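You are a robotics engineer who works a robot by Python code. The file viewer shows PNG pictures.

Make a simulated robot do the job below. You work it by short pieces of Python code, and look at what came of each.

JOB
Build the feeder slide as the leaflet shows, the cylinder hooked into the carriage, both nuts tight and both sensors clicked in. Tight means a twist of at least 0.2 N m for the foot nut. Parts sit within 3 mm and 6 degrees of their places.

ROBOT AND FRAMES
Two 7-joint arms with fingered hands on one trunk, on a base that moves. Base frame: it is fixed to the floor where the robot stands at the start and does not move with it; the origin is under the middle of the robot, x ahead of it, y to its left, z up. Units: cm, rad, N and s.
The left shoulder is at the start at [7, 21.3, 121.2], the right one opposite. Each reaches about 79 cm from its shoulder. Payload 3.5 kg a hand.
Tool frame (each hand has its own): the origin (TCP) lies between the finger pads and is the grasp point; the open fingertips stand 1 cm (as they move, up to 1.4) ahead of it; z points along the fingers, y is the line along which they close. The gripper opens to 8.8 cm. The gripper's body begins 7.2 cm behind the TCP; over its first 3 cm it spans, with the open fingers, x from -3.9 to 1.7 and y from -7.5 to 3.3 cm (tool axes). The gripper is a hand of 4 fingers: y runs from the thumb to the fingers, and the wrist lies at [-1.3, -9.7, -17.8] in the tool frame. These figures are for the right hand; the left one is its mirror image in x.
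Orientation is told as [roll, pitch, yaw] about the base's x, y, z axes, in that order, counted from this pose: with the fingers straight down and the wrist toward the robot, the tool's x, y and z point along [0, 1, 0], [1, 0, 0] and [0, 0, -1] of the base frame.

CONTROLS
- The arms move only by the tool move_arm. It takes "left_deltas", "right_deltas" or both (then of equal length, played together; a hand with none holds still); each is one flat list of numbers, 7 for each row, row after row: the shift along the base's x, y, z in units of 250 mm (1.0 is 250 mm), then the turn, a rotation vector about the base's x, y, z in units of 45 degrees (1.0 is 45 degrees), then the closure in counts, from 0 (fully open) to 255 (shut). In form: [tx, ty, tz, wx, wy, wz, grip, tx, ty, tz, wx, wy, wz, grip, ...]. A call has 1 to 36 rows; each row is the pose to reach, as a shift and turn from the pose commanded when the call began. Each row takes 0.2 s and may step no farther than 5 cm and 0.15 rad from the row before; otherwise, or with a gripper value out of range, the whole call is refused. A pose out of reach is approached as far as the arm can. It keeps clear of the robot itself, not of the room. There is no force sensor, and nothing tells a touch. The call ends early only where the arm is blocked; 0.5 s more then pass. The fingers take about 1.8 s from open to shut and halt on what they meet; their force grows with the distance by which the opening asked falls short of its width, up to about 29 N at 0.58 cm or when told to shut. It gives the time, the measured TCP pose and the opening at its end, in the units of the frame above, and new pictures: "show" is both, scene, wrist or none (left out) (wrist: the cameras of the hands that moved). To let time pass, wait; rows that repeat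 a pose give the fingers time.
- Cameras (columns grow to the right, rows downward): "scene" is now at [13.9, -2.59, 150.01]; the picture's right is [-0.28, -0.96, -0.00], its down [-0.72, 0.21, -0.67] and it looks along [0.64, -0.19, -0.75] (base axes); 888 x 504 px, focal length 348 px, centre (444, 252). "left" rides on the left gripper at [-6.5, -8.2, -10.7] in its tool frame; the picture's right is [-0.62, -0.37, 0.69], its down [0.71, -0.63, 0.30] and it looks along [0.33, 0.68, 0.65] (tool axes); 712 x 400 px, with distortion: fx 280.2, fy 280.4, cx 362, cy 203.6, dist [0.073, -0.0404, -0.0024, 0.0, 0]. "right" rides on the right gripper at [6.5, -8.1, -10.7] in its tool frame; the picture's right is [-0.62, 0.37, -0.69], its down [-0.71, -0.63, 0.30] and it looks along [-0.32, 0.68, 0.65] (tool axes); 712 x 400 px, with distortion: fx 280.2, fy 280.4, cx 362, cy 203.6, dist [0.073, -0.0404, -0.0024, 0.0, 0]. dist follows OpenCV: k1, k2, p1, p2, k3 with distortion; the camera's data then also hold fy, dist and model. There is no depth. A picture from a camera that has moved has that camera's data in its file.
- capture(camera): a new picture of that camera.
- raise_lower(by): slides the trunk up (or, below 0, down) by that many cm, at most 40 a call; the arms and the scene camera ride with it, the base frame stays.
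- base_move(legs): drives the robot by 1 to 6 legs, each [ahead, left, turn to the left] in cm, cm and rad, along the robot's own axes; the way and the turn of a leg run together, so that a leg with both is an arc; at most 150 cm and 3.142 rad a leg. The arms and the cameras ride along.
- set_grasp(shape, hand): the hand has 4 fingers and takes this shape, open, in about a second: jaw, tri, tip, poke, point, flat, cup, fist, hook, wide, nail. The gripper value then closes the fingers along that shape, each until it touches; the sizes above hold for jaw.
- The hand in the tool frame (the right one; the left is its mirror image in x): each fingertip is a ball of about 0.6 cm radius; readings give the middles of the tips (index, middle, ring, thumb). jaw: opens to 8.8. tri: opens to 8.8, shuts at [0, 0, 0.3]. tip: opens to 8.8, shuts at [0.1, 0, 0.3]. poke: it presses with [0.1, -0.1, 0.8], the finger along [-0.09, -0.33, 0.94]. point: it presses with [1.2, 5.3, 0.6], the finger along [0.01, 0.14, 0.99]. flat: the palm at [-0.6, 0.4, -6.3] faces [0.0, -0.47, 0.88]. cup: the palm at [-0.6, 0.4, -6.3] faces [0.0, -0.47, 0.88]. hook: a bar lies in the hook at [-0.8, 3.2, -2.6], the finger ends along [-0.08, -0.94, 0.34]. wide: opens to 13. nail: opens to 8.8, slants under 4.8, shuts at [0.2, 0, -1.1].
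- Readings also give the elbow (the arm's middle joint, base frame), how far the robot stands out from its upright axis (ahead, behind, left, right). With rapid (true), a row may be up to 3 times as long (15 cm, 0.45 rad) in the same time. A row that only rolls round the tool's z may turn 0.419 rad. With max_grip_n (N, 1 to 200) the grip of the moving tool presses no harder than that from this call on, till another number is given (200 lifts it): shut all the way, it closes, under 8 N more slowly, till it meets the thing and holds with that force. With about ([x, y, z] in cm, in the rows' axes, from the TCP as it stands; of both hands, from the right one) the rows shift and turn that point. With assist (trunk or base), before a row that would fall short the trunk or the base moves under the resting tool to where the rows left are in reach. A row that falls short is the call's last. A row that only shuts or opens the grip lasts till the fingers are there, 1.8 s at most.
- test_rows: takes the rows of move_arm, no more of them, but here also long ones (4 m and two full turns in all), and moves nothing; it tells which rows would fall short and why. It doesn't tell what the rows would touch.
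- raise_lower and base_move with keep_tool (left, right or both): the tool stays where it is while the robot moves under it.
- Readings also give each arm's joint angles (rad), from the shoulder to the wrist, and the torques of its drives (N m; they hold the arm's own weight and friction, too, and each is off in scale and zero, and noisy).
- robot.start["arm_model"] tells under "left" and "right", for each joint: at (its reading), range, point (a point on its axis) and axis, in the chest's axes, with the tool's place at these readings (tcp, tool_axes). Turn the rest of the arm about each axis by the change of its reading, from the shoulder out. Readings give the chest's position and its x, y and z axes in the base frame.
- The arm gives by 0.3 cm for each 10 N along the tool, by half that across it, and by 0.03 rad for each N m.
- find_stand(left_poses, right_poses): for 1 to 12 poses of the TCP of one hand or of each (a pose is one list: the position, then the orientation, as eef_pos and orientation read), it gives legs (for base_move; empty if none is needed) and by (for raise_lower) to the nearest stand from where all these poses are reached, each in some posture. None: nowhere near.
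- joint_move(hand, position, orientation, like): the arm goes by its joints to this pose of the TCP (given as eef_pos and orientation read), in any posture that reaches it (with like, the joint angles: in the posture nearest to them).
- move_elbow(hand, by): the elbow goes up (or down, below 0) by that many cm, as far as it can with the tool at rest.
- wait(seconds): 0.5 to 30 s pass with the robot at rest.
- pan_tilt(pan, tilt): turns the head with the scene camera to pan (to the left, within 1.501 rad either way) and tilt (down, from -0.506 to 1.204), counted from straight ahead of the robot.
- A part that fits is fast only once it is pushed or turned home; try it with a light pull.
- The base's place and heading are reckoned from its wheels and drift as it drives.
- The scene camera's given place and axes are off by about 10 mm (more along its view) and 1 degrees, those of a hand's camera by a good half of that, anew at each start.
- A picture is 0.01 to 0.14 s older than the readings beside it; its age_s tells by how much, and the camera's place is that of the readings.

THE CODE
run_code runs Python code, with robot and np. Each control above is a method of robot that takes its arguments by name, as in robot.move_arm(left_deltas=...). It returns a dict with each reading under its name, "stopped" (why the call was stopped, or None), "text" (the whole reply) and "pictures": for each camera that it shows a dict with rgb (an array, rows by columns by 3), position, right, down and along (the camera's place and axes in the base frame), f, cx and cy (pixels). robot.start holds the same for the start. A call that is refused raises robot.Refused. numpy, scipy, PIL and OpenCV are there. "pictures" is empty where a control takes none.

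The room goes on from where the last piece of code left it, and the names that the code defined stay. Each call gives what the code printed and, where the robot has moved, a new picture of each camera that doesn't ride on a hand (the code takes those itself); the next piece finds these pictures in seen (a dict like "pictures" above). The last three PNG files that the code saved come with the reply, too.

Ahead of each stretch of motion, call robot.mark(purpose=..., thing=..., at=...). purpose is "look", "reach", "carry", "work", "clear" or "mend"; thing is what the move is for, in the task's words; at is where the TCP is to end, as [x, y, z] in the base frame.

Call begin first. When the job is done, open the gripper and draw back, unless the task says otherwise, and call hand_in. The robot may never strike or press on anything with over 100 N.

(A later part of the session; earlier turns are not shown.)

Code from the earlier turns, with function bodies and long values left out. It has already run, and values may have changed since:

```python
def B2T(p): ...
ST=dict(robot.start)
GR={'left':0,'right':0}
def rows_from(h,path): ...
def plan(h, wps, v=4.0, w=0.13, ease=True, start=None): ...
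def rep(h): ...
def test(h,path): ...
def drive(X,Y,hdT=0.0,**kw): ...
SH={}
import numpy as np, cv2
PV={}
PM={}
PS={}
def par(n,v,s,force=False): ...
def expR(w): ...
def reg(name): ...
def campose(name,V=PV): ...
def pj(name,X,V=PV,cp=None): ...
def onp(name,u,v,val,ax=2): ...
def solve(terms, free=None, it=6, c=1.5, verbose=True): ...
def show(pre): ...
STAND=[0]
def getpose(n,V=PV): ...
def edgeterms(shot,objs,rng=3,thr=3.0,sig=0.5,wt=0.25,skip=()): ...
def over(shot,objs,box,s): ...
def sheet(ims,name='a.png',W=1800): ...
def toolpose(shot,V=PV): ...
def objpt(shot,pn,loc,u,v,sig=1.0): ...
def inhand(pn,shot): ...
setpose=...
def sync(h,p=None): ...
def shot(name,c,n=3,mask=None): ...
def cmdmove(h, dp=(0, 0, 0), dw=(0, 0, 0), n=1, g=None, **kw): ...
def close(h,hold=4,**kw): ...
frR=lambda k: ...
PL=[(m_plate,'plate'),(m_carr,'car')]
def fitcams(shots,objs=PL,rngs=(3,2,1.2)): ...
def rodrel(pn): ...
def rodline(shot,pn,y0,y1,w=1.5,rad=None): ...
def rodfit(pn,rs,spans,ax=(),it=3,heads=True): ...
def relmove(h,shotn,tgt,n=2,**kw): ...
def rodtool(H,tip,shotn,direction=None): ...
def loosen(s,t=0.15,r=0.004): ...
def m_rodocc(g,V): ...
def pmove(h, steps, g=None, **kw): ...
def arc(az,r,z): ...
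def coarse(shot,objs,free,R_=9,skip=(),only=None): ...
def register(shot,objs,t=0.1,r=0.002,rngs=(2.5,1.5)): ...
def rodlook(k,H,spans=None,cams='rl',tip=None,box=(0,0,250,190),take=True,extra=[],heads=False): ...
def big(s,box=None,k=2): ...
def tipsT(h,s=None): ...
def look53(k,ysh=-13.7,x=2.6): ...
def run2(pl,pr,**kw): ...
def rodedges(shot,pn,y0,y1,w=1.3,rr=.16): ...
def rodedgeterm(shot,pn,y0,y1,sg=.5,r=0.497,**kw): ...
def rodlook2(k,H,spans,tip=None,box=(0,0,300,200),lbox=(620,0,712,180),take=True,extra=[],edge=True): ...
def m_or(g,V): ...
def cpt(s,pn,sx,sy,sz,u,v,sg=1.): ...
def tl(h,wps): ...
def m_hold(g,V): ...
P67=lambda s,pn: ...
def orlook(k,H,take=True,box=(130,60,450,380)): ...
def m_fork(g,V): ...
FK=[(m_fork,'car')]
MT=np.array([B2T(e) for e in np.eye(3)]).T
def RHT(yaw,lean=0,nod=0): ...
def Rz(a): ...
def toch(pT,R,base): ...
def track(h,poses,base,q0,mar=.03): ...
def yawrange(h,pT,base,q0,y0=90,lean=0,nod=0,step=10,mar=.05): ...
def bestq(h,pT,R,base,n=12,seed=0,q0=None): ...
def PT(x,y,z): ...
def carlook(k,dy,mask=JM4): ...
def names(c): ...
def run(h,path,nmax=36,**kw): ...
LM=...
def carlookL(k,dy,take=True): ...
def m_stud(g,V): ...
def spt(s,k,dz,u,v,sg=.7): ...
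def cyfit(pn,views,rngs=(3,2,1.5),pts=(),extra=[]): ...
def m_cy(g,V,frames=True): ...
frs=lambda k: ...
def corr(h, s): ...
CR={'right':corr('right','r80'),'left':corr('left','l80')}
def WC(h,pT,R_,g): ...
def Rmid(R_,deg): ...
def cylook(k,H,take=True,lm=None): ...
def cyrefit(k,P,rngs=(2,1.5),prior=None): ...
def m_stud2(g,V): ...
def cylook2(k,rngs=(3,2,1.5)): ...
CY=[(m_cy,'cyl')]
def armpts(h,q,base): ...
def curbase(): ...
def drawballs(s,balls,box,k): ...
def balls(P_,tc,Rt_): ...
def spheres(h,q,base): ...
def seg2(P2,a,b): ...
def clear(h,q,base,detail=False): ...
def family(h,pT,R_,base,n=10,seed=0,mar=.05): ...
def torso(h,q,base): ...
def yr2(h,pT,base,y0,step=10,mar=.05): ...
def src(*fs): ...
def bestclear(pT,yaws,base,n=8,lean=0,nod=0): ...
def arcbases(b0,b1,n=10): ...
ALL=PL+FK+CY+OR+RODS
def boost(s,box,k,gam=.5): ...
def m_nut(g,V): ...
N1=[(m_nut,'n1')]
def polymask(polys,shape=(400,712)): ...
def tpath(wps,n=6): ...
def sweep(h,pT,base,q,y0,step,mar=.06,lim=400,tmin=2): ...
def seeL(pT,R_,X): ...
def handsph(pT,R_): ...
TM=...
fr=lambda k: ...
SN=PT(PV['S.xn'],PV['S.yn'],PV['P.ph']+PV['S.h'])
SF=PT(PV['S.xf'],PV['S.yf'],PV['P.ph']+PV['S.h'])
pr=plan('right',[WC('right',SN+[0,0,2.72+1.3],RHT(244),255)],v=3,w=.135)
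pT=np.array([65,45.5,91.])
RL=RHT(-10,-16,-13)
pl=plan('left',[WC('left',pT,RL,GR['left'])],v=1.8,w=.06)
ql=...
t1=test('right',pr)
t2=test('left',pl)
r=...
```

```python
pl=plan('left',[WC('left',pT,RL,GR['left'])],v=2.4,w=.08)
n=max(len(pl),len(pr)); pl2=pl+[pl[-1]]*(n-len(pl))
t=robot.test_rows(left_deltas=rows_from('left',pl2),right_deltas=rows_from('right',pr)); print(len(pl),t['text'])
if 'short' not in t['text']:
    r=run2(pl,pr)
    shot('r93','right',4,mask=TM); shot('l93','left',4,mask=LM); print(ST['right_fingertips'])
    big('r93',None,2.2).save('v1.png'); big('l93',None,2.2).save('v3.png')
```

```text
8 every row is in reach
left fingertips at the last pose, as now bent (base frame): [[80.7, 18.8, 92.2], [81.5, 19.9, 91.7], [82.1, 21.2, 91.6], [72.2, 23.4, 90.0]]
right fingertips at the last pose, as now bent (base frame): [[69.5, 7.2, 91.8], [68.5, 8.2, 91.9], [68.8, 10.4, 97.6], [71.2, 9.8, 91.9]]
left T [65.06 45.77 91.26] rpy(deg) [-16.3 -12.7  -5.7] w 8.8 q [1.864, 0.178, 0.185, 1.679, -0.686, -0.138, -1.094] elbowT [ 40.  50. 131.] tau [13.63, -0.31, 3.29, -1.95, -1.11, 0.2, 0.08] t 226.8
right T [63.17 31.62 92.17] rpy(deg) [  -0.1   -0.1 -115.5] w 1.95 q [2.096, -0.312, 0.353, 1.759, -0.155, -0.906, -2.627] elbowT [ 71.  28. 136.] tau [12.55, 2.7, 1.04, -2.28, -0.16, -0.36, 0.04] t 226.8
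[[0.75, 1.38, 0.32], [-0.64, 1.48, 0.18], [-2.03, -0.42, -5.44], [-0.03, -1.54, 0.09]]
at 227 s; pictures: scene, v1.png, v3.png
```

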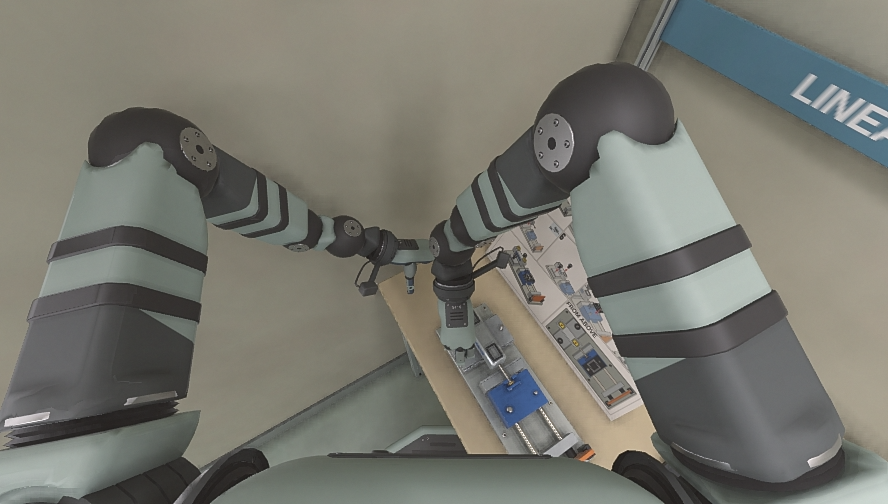

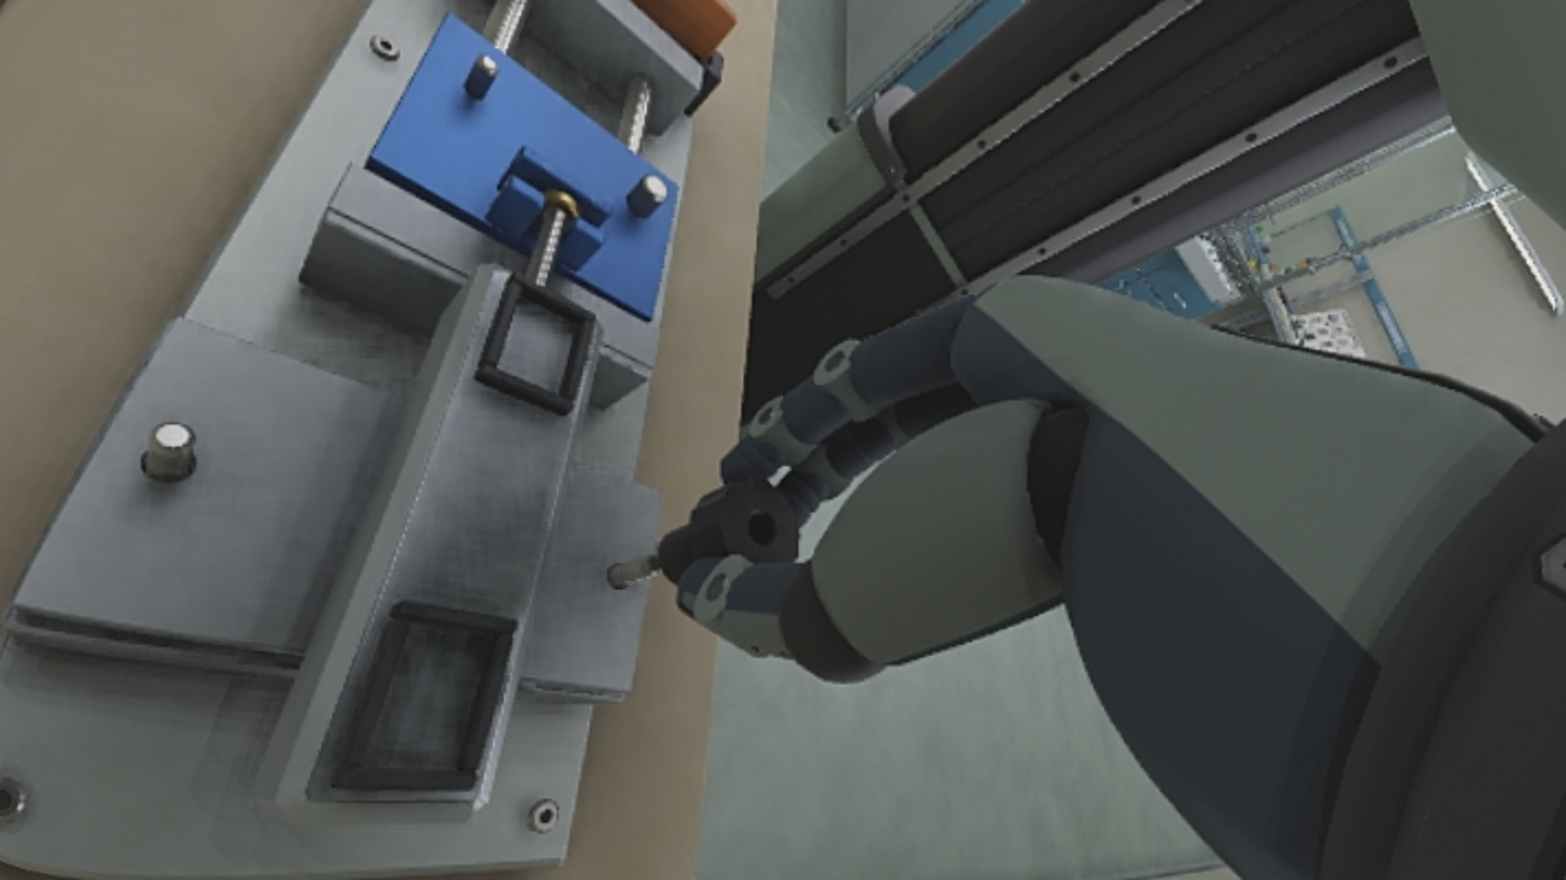

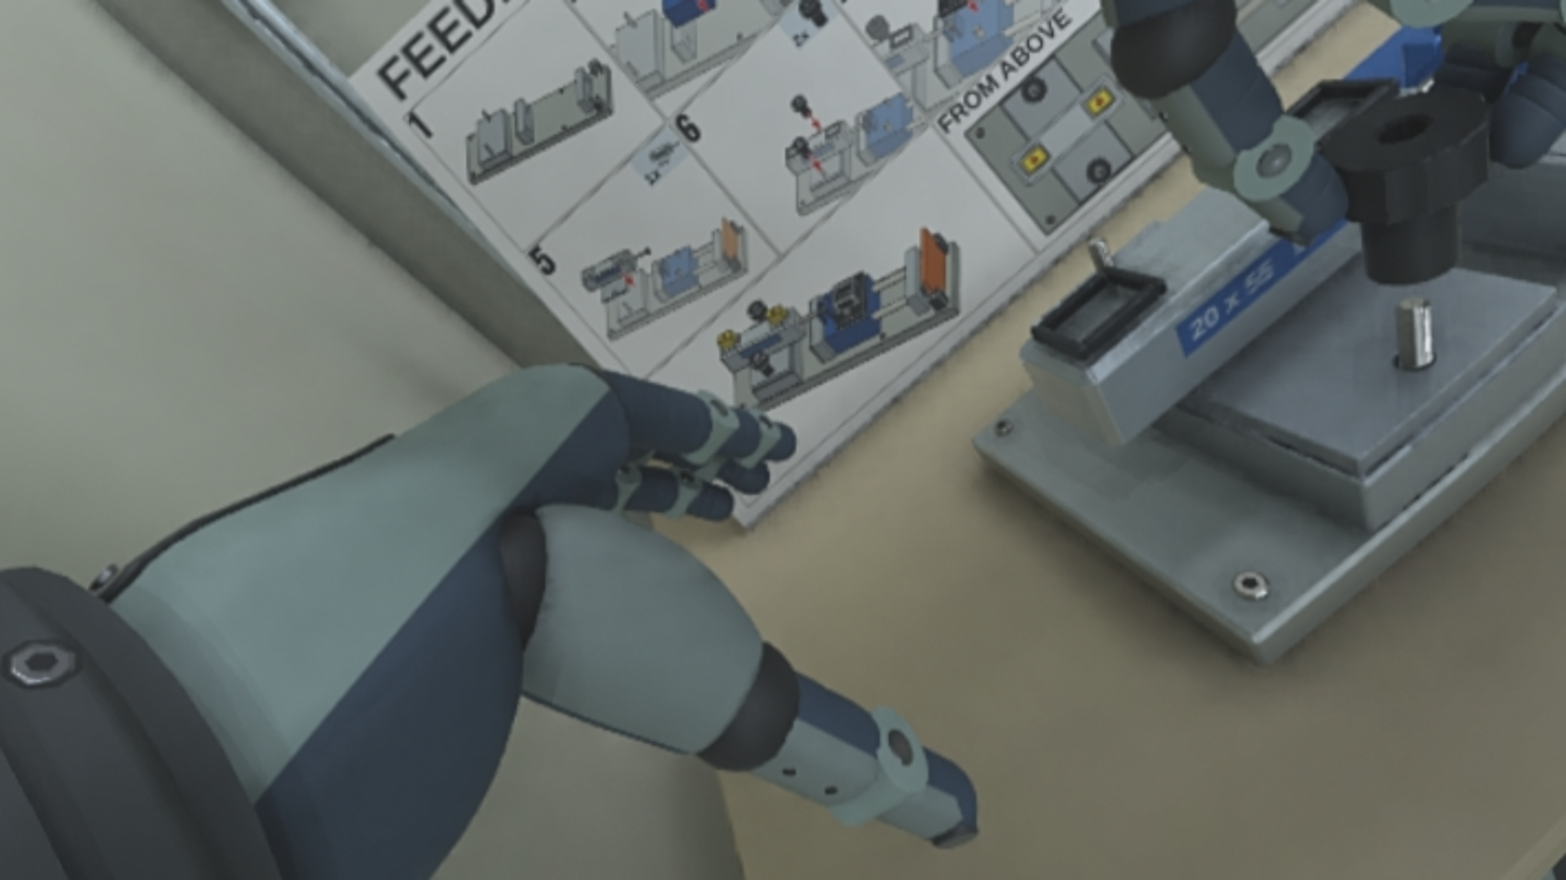

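```python
FM93=[[(500,0),(503,35),(528,55),(548,88),(590,114),(604,104),(614,92),(606,72),(598,55),(580,45),(570,20),(560,0)],[(615,0),(650,15),(655,40),(675,42),(677,72),(695,78),(712,65),(712,0)]]
SH['l93']['mask']=LM+FM93
STUD=[(m_stud2,'plate')]
def m_studtop(g,V):
    for k in 'nf':
        c=np.array([V['S.x'+k],V['S.y'+k],V['P.ph']]); g.cyl(c+[0,0,.8],c+[0,0,V['S.h']-.15],V['S.r'],6,'stud',occ=False); g.circ(c+[0,0,V['S.h']-.02],2,V['S.r']-.04,12,'top')
STUD=[(m_studtop,'plate')]
register('r93',PL+CY+FK+STUD,.15,.003); register('l93',PL+CY+STUD,.15,.003)
Rt,ot=toolpose('r93'); setpose('n93',np.eye(3),ot+Rt@np.array([-.05,0,2.7]),(.5,.5,.5,.1,.1,1e-4)); NN=[(m_nut,'n93')]
fr=lambda k:k.startswith('n93.')
solve([objpt('r93','n93',lambda V:[0,0,V['N.h']],346.5,239.5),objpt('l93','n93',lambda V:[0,0,V['N.h']],638,58.5),objpt('l93','n93',[0,0,0],642,117),objpt('r93','n93',[0,0,0],310,252)],free=fr,it=3,verbose=False)
fr=lambda k:k.startswith(('n93.','N.','r93.','l93.'))
for rg in (3,2,1.5): solve(edgeterms('r93',NN+PL+CY+FK+STUD,rg)+edgeterms('l93',NN+PL+CY+STUD,rg)+edgeterms('r88',N1,1.5)+edgeterms('r87',N1,1.5),free=lambda k:fr(k) or k.startswith('n1.'),it=2,verbose=False)
show('n93'); show('N.'); show('r93'); show('l93')
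Rn,tn=getpose('n93'); print('base-stud',(tn-SN).round(3),'axis',Rn[:,2].round(3),inhand('n93','r93')[1].round(2))
sheet([over('l93',NN+ALL+STUD,(560,20,712,200),6),over('r93',NN+ALL+STUD,(230,180,380,330),6)],'v1.png')
sheet([over('l93',NN+ALL+STUD,(430,0,712,310),3),over('r93',NN+ALL+STUD,(0,0,380,400),2.5)],'v2.png')
```

```text
r93 shift [1. 1.] [ 0.07 -0.02  0.  ] [-0.002   0.0001 -0.0015]
l93 shift [3. 3.] [ 0.2  -0.06  0.03] [-0.0003 -0.0013 -0.0008]
n93.x=63.03(0.02) n93.y=31.42(0.02) n93.z=89.35(0.03) n93.rx=0.0091(0.0100) n93.ry=0.0100(0.0086) n93.a=-0.0000(0.0001)
N.rs=0.7514(0.0124) N.hs=1.97(0.04) N.rk=1.2227(0.0086) N.h=3.07(0.03) N.rh=0.3677(0.0121)
r93.t0=0.07(0.01) r93.r0=-0.0015(0.0011) r93.t1=-0.01(0.01) r93.r1=0.0002(0.0015) r93.t2=0.01(0.02) r93.r2=-0.0019(0.0006)
l93.t0=0.22(0.03) l93.r0=-0.0013(0.0019) l93.t1=-0.06(0.02) l93.r1=-0.0019(0.0022) l93.t2=-0.03(0.03) l93.r2=-0.0008(0.0018)
base-stud [-0.151  0.038  1.385] axis [ 0.01  -0.009  1.   ] [-0.09  0.02  2.66]
at 227 s; pictures: v1.png, v2.png
```

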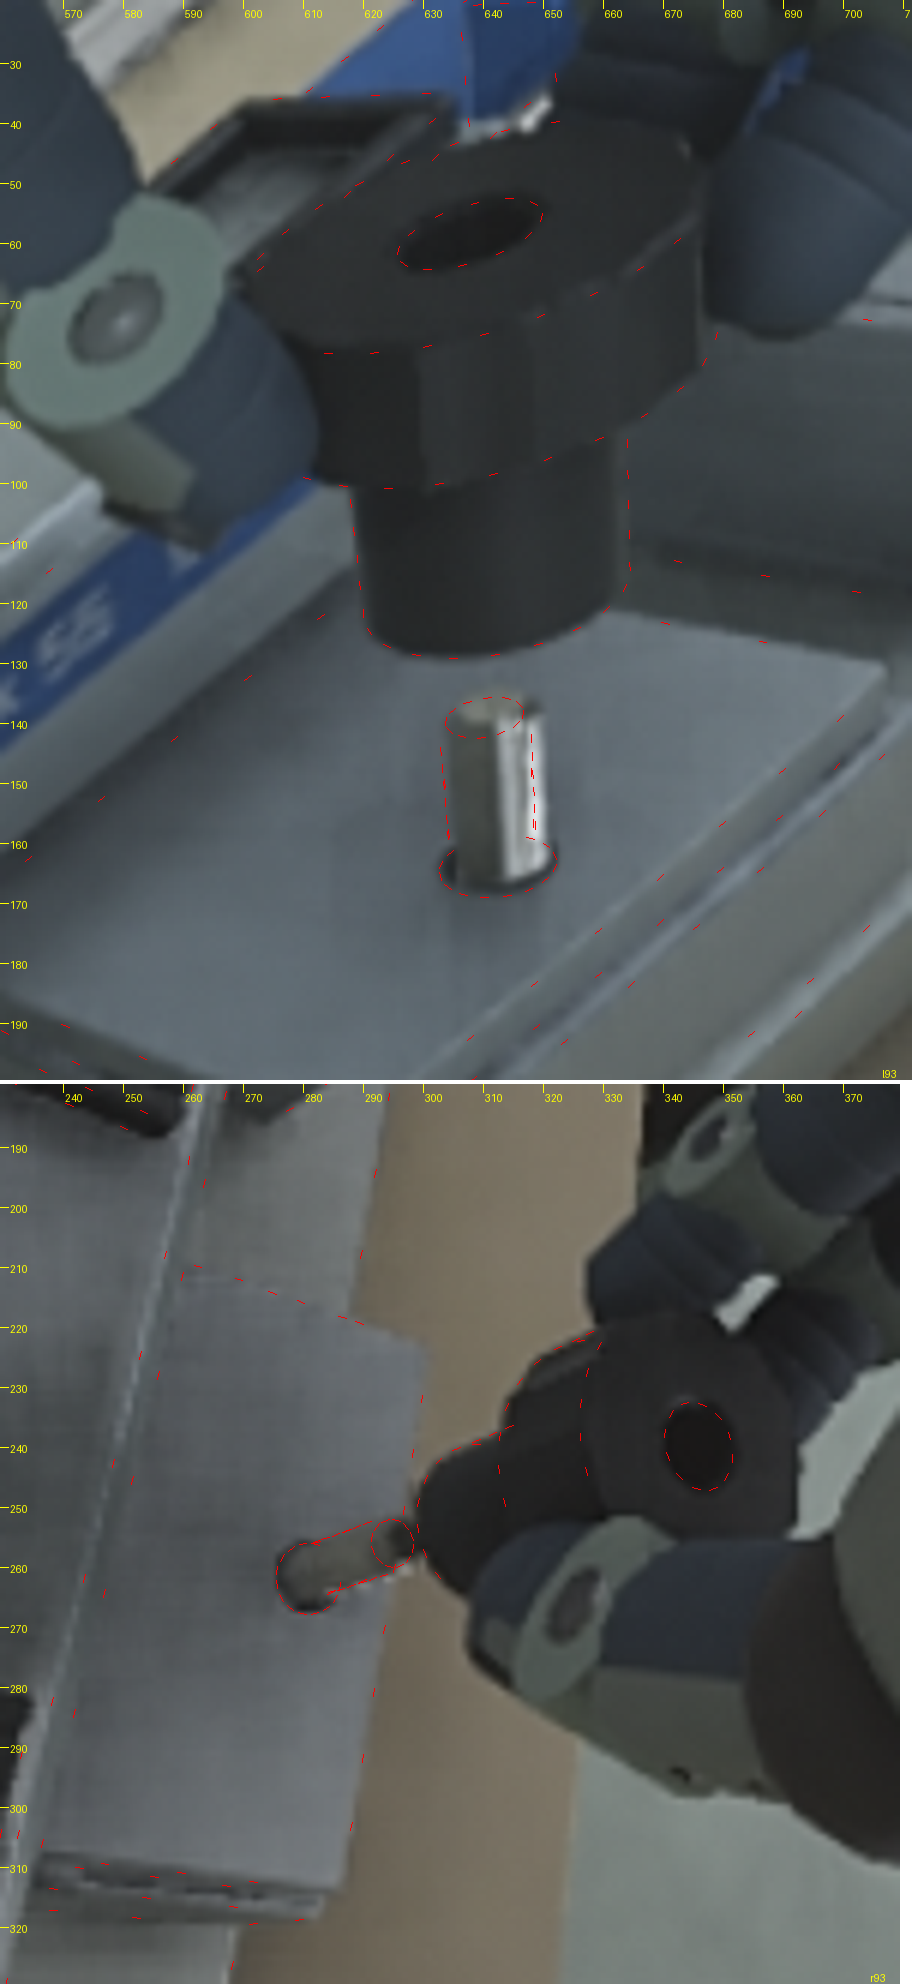

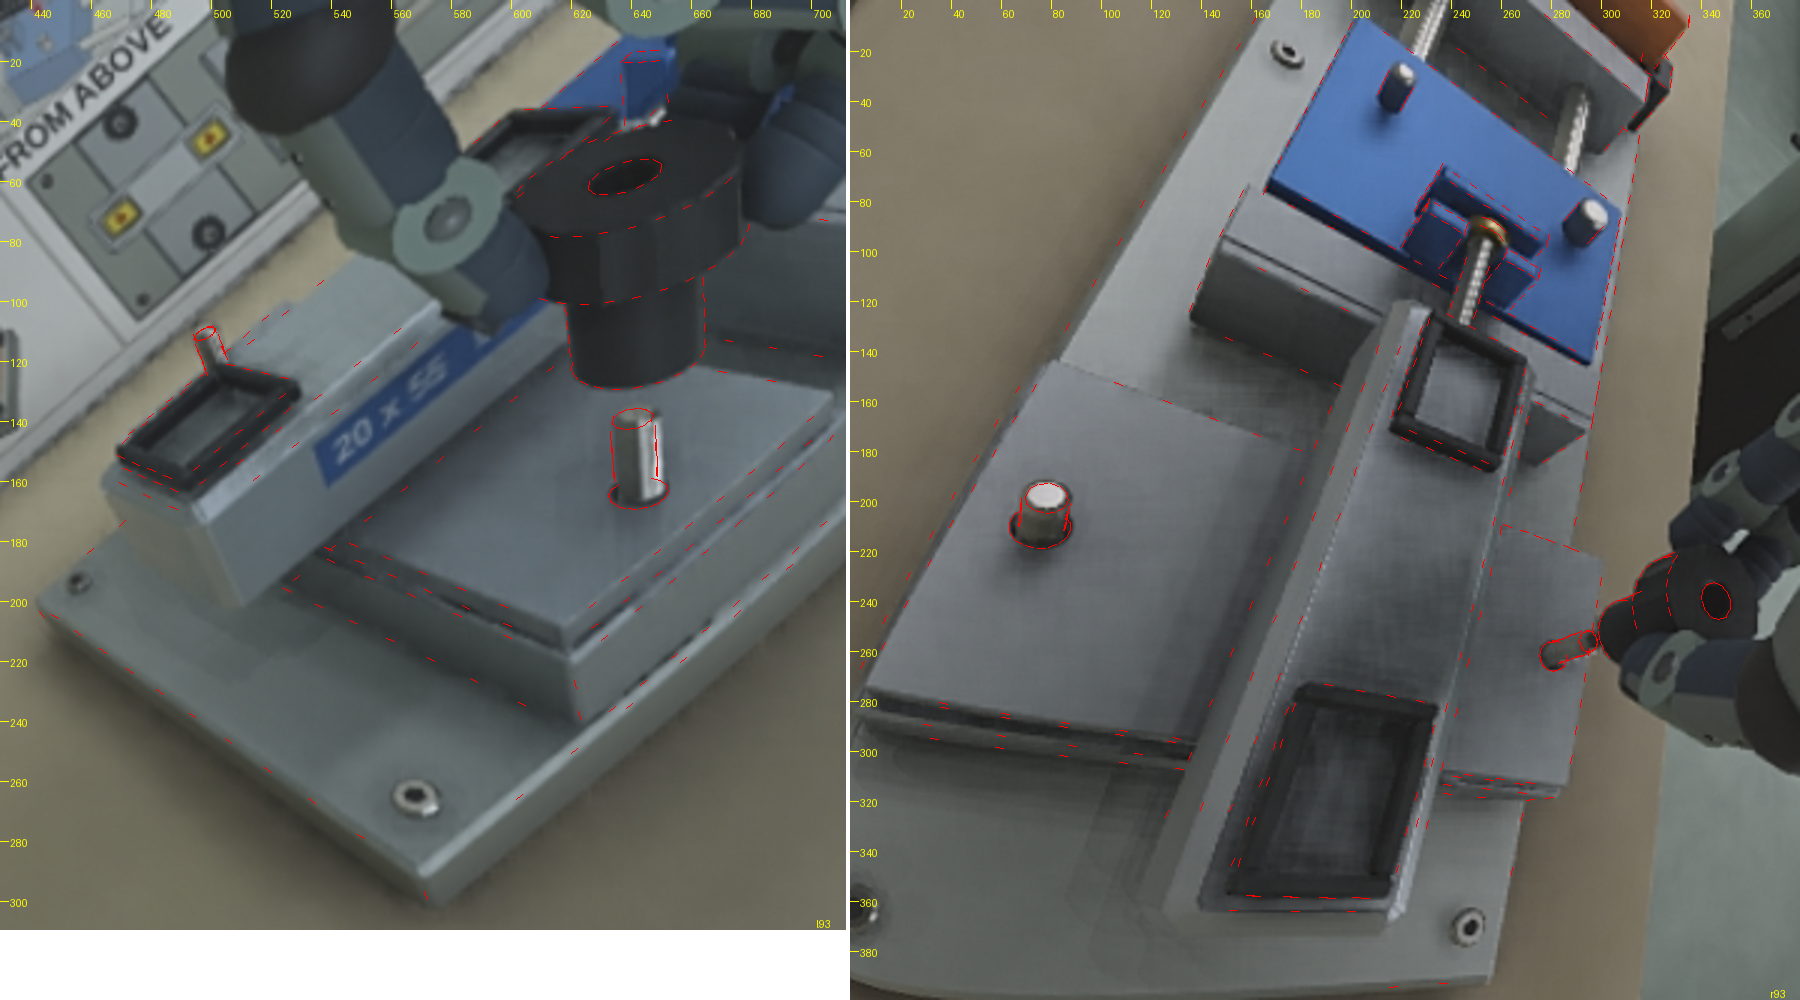

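```python
for k in ('S.xn','S.yn','S.xf','S.yf','S.h','S.r'): PM[k]=PV[k]; PS[k]=.08
for rg in (2.5,1.5,1.5): solve(edgeterms('r93',NN+CY+STUD,rg,skip=('foot','hole','body','frame','pist','disc','stem','knob'))+edgeterms('l93',NN+CY+STUD,rg,skip=('foot','hole','body','frame','pist','disc','stem','knob')),free=lambda k:k.startswith('S.'),it=2,verbose=False)
show('S.')
SN=PT(PV['S.xn'],PV['S.yn'],PV['P.ph']+PV['S.h']); SF=PT(PV['S.xf'],PV['S.yf'],PV['P.ph']+PV['S.h']); print(SN,SF,(tn-SN).round(3))
sheet([over('l93',NN+CY+STUD,(615,115,670,180),12),over('r93',NN+CY+STUD,(265,235,320,280),12),over('r93',NN+CY+STUD,(55,185,100,225),12)],'v1.png')
```

```text
S.xn=-4.75(0.01) S.xf=4.76(0.01) S.yn=9.95(0.01) S.yf=9.94(0.02) S.r=0.2503(0.0061) S.h=2.39(0.03)
[63.17747487 31.37441124 88.0511744 ] [72.68053327 31.46222122 88.0511744 ] [-0.148  0.043  1.297]
at 227 s; pictures: v1.png
```

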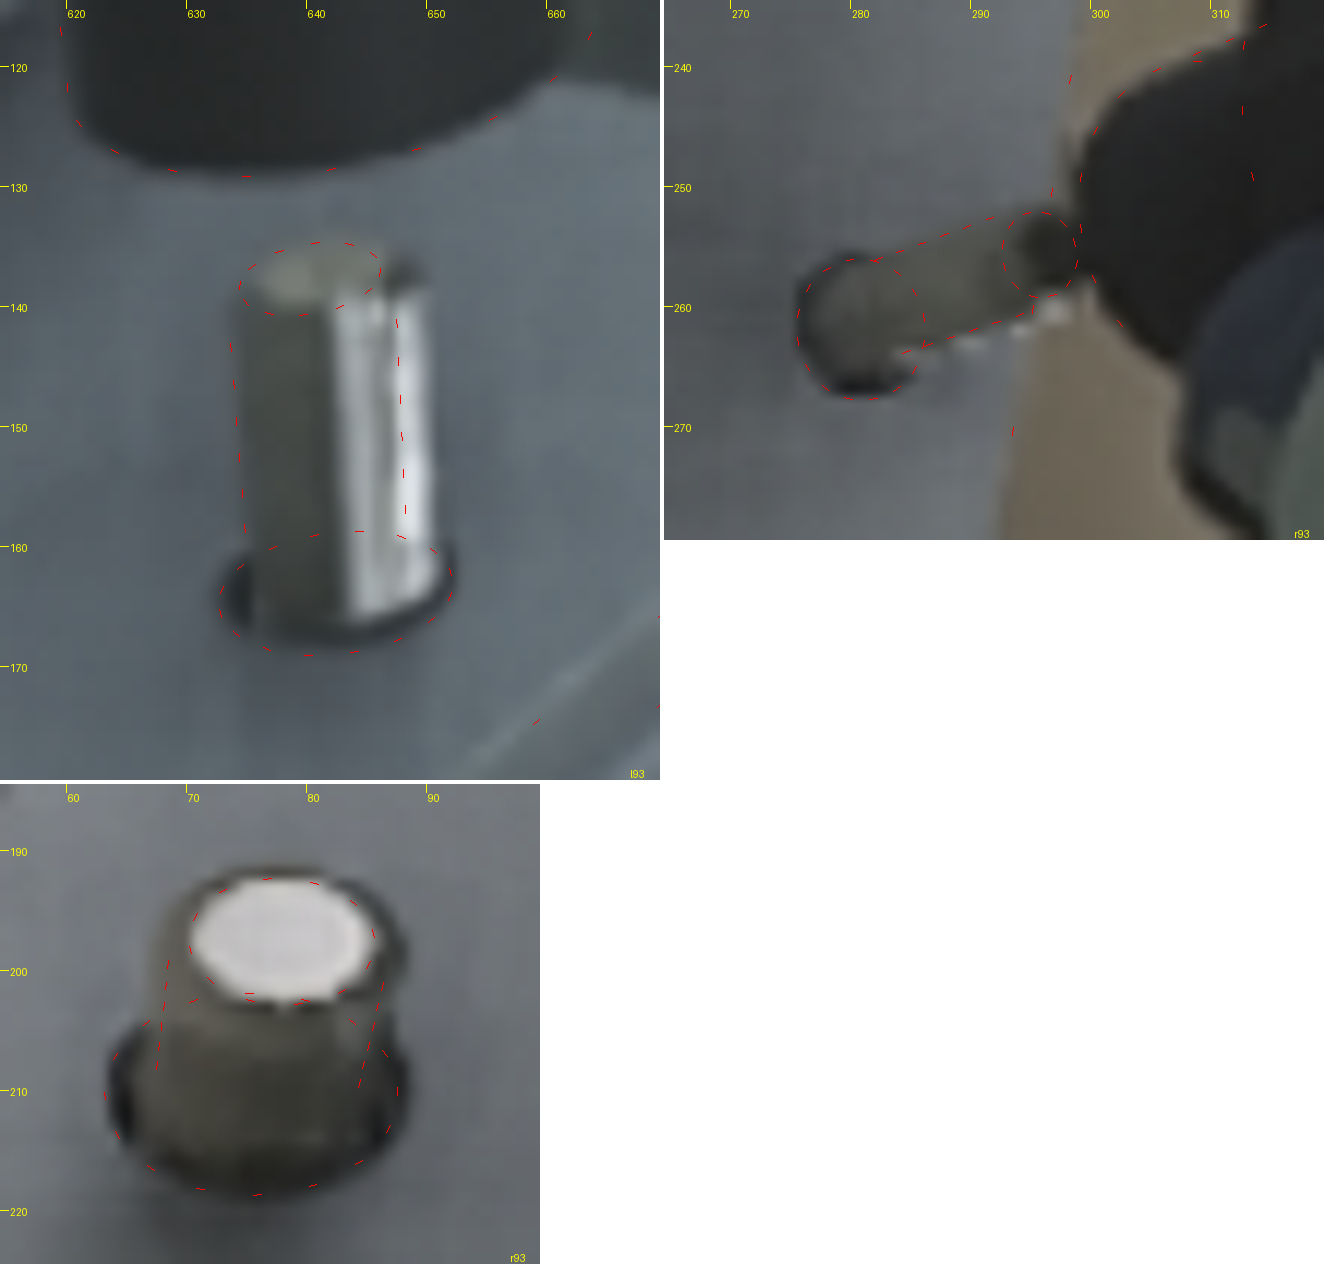

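```python
PV['S.r']=PM['S.r']=.29
c=SN-[0,0,.9]
J=np.array([[(pj('l93',c+d*.1)-pj('l93',c))[0][0]/.1 for d in np.eye(3)[:2]],[(pj('r93',c+d*.1)-pj('r93',c))[0]@np.array([.32,.95])/.1 for d in np.eye(3)[:2]]]); print(J)
d=np.linalg.lstsq(np.r_[J,np.eye(2)*5],np.r_[1.1,.6,0,0],rcond=None)[0]; print(d)
PV['S.xn']+=d[0]; PV['S.yn']+=d[1]; PM['S.xn']=PV['S.xn']; PM['S.yn']=PV['S.yn']
SN=PT(PV['S.xn'],PV['S.yn'],PV['P.ph']+PV['S.h']); print(SN,(tn-SN).round(3))
HN=inhand('n93','r93')
dp=SN+[0,0,.25]-tn; print(dp)
cmdmove('right',dp,n=2)
def nutfit(i,H=None,stud=None,fm=FM93,prevL='l93',prevR='r93',rm=TM,showit=True):
    r_,l_,n_=f'r{i}',f'l{i}',f'n{i}'
    if r_ not in SH: shot(r_,'right',3,mask=rm); shot(l_,'left',3,mask=LM+fm)
    for s,pv in ((l_,prevL),(r_,prevR)):
        loosen(s,.15,.003)
        for k in range(3): PV[f'{s}.t{k}']=PV[f'{pv}.t{k}']; PV[f'{s}.r{k}']=PV[f'{pv}.r{k}']
    for k in range(3): PM[f'{l_}.t{k}']=PV[f'{prevL}.t{k}']; PM[f'{l_}.r{k}']=PV[f'{prevL}.r{k}']; PS[f'{l_}.t{k}']=.005; PS[f'{l_}.r{k}']=.0002
    fr=lambda k:k.startswith(r_+'.'); coarse(r_,PL+CY+FK,fr,R_=5)
    for rg in (2.5,1.5): solve(edgeterms(r_,PL+CY+FK,rg),free=fr,it=2,verbose=False)
    Rt,ot=toolpose(r_); Rn=Rt@H[0]; ax=Rn[:,2]; setpose(n_,expR(np.cross([0,0,1],ax)),ot+Rt@H[1],(.3,.3,.3,.05,.05,1e-4)); O=[(m_nut,n_)]
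    for rg in (3,2,1.5): solve(edgeterms(r_,O,rg)+edgeterms(l_,O,rg),free=lambda k:k.startswith(n_+'.'),it=2,verbose=False)
    Rn,tn=getpose(n_); print('base-stud',(tn-stud).round(3),'axis',Rn[:,2].round(3),'in hand',inhand(n_,r_)[1].round(2),'tcp-stud',(ot-stud).round(2))
    return O
O=nutfit(94,HN,SN,fm=[[(x,y+22) for x,y in p] for p in FM93])
sheet([over('l94',O+CY+STUD,(560,40,712,200),6),over('r94',O+CY+STUD,(240,190,380,310),6)],'v1.png')
```

```text
[[-22.06458026 -15.66930408]
 [ -8.26546325  14.31077764]]
[-0.05323566  0.00727661]
[63.1241625 31.3811027 88.0511744] [-0.094  0.036  1.297]
[ 0.09438956 -0.03623127 -1.04740012]
right T [63.31 31.81 90.98] rpy(deg) [  -0.    -0.2 -115.6] w 1.95 q [2.065, -0.323, 0.337, 1.74, -0.154, -0.892, -2.634] elbowT [ 70.  29. 136.] tau [11.94, 1.62, 1.06, -2.51, -0.21, -0.27, 0.02] t 227.7
base-stud [-0.086  0.001  0.207] axis [ 0.011 -0.011  1.   ] in hand [-0.12  0.09  2.75] tcp-stud [0.07 0.04 2.95]
at 228 s; pictures: scene, v1.png
```

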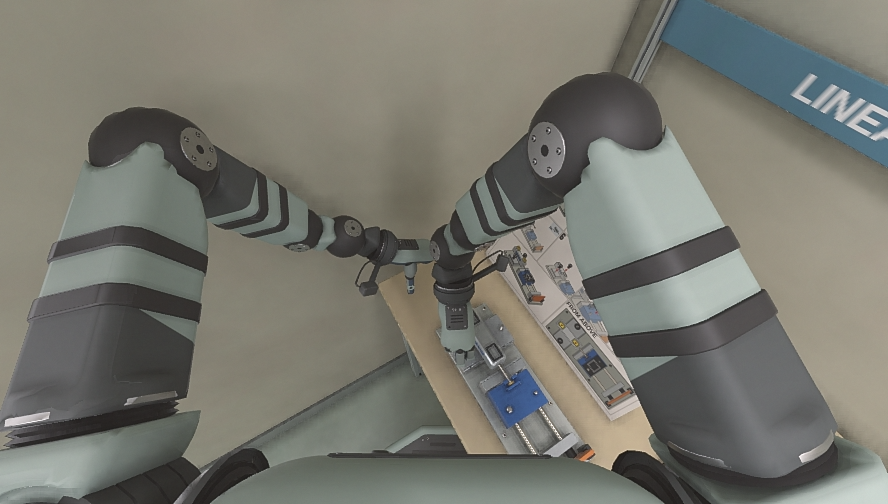

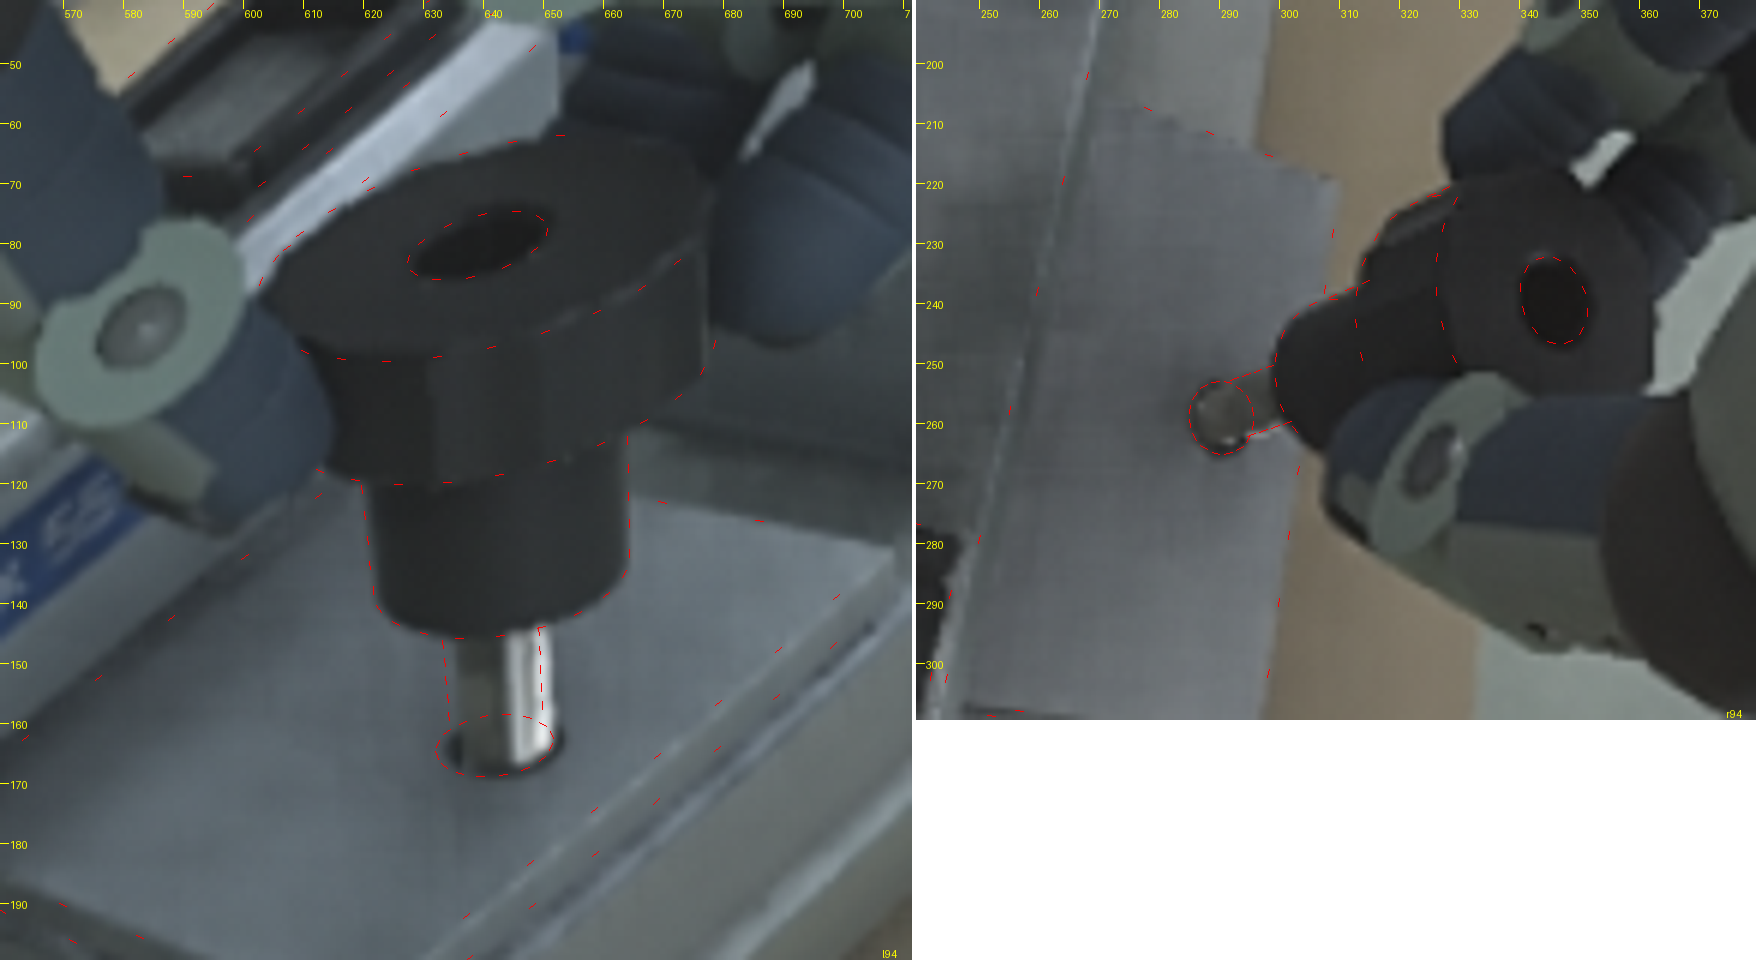

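```python
def gray(s): 
    a=SH[s]['rgb'].astype(np.float32).mean(2); return np.clip(a*110/np.median(a[200:380,450:700]),0,255).astype(np.uint8)
def panelpt(s,u,v):
    o_=campose(s)[0]; p1=onp(s,u,v,95,2); d=p1-o_; n=np.array([108.3-82.3,0,-(96.7-81.4)]); return o_+d*(n@(np.array([81.4,0,82.3])-o_))/(n@d)
def mkfeat(ref):
    pts=[onp(ref,568,265,PT(0,0,0)[2],2),onp(ref,456,194,PT(0,0,0)[2],2),onp(ref,576,295,PT(0,0,0)[2],2),onp(ref,444,201,PT(0,0,0)[2],2),onp(ref,619,214,86.25,2),onp(ref,704,131,86.25,2),onp(ref,470,151,89.9,2),onp(ref,493,163,89.9,2),onp(ref,540,158,88,2)]
    pts+=[panelpt(ref,*uv) for uv in ((469,72),(470,41),(499,78),(420,120),(330,153),(313,58),(190,57),(246,118),(300,150))]
    return np.array(pts)
FE=mkfeat('l93')
def follow(new,ref='l93',FE_=None,verbose=True):
    X=FE if FE_ is None else FE_; loosen(new,.3,.006)
    for k in range(3): PM[f'{new}.t{k}']=PV[f'{new}.t{k}']=PV[f'{ref}.t{k}']; PM[f'{new}.r{k}']=PV[f'{new}.r{k}']=PV[f'{ref}.r{k}']
    a=pj(ref,X).astype(np.float32); b0=pj(new,X).astype(np.float32)
    b,ok,er=cv2.calcOpticalFlowPyrLK(gray(ref),gray(new),a.reshape(-1,1,2),b0.reshape(-1,1,2).copy(),winSize=(15,15),maxLevel=1,flags=cv2.OPTFLOW_USE_INITIAL_FLOW,criteria=(3,50,.003))
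    b=b.reshape(-1,2); er=er.ravel(); ok=(ok.ravel()>0)&(er<7)
    T=[(lambda V,i=i:(pj(new,X[i],V)[0]-b[i])/.15) for i in np.where(ok)[0]]
    solve(T,free=lambda k:k.startswith(new+'.'),it=3,verbose=False); res=np.linalg.norm(pj(new,X)-b,axis=1)[ok]
    if verbose: print(new,'follow n',ok.sum(),'res',np.median(res).round(2),res.max().round(2))
def nutfit(i,H,stud,fm=FM93,prevR='r93',rm=TM,ref='l93',useL=True):
    r_,l_,n_=f'r{i}',f'l{i}',f'n{i}'
    if r_ not in SH: shot(r_,'right',3,mask=rm); shot(l_,'left',3,mask=LM+fm)
    follow(l_,ref); loosen(r_,.15,.003)
    for k in range(3): PV[f'{r_}.t{k}']=PV[f'{prevR}.t{k}']; PV[f'{r_}.r{k}']=PV[f'{prevR}.r{k}']
    fr=lambda k:k.startswith(r_+'.'); coarse(r_,PL+CY+FK,fr,R_=5)
    for rg in (2.5,1.5): solve(edgeterms(r_,PL+CY+FK,rg),free=fr,it=2,verbose=False)
    Rt,ot=toolpose(r_); Rn=Rt@H[0]; ax=Rn[:,2]; setpose(n_,expR(np.cross([0,0,1],ax)),ot+Rt@H[1],(.3,.3,.3,.05,.05,1e-4)); O=[(m_nut,n_)]
    for rg in (3,2,1.5): solve(edgeterms(r_,O,rg)+(edgeterms(l_,O,rg) if useL else []),free=lambda k:k.startswith(n_+'.'),it=2,verbose=False)
    Rn,tn=getpose(n_); print('base-stud',(tn-stud).round(3),'axis',Rn[:,2].round(3),'in hand',inhand(n_,r_)[1].round(2),'tcp-stud',(ot-stud).round(2))
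    return O
O=nutfit(94,HN,SN)
sheet([over('l94',O+CY+STUD,(560,40,712,200),6),over('r94',O+CY+STUD,(240,190,380,310),6)],'v1.png')
```

```text
l94 follow n 18 res 0.07 0.72
base-stud [-0.031  0.033  0.261] axis [ 0.004 -0.011  1.   ] in hand [-0.09  0.04  2.69] tcp-stud [0.07 0.04 2.95]
at 228 s; pictures: v1.png
```

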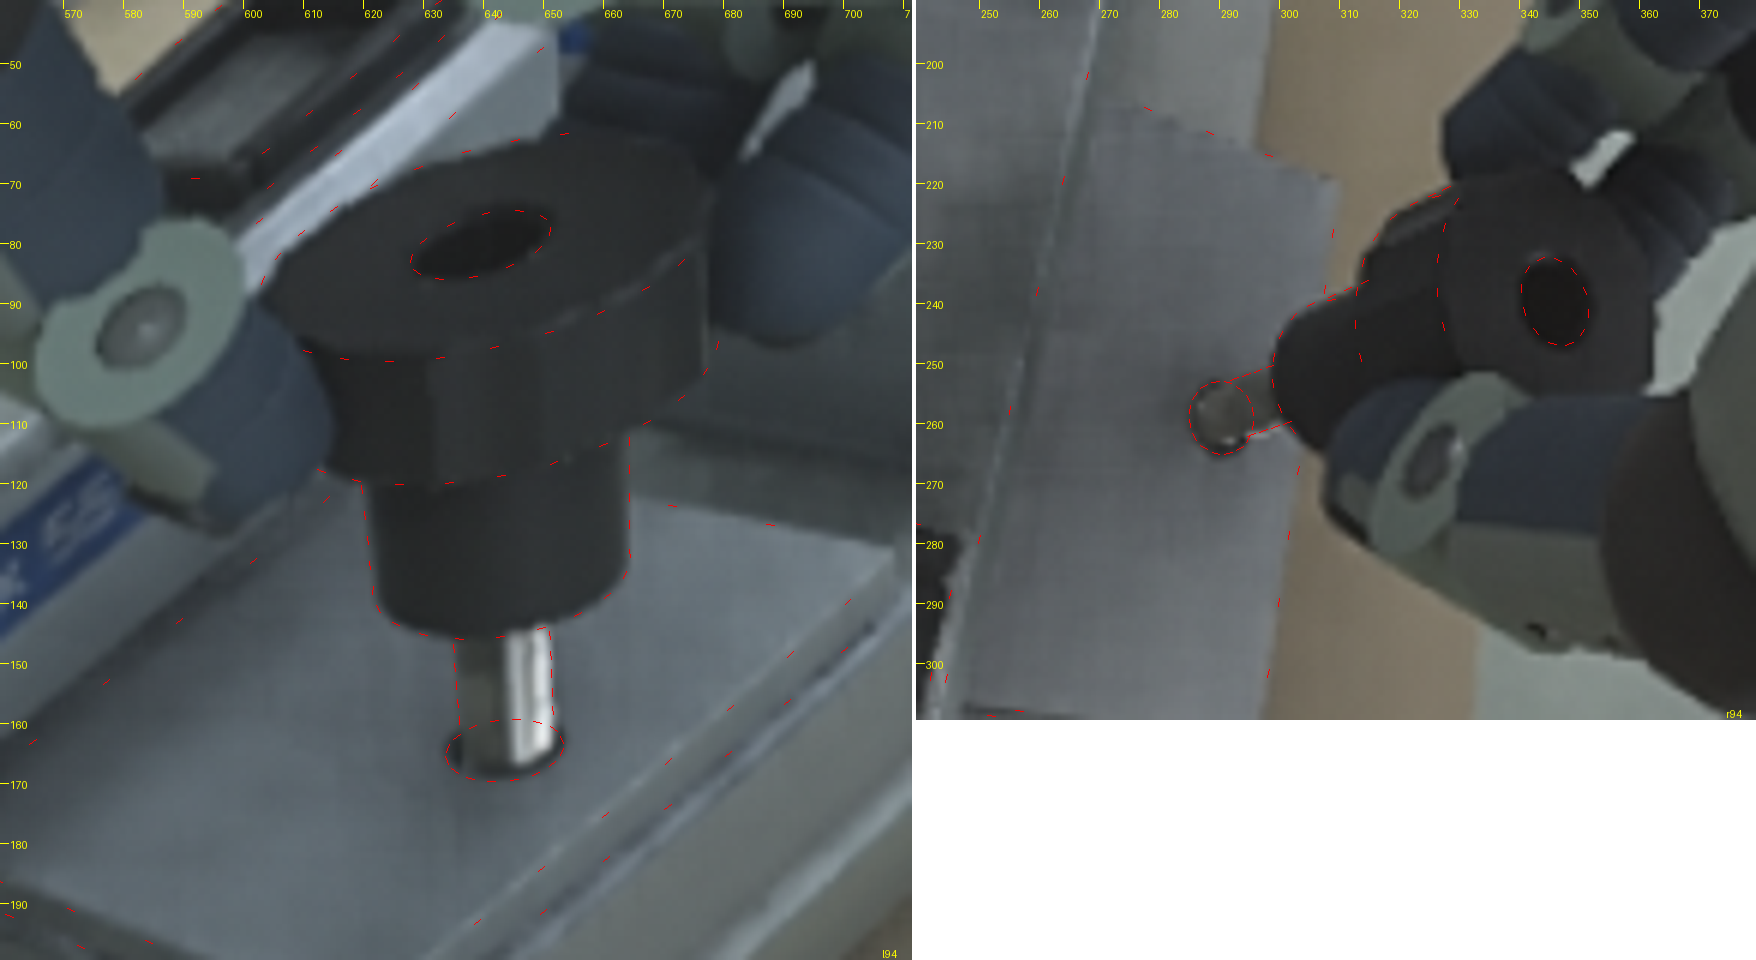

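```python
cmdmove('right',(.03,-.03,-.55),n=2)
O=nutfit(95,HN,SN,fm=[[(x,y+30) for x,y in p] for p in FM93],prevR='r94'); print(ST['right_fingertips'])
sheet([over('l95',O+CY+STUD,(560,40,712,200),6),over('r95',O+CY+STUD,(240,190,380,310),6)],'v1.png')
```

```text
right T [63.32 31.62 90.63] rpy(deg) [  -0.1   -0.2 -115.5] w 2.02 q [2.049, -0.326, 0.328, 1.733, -0.154, -0.887, -2.639] elbowT [ 70.  29. 135.] tau [12.5, 1.87, 1.0, -2.09, -0.18, -0.3, 0.04] t 228.6
l95 follow n 18 res 0.08 1.04
base-stud [ 0.063  0.011 -0.246] axis [ 0.025 -0.024  0.999] in hand [-0.09 -0.    2.64] tcp-stud [ 0.15 -0.02  2.39]
[[0.68, 1.39, 0.3], [-0.7, 1.31, 0.21], [-2.03, -0.42, -5.44], [0.21, -1.56, 0.18]]
at 229 s; pictures: scene, v1.png
```

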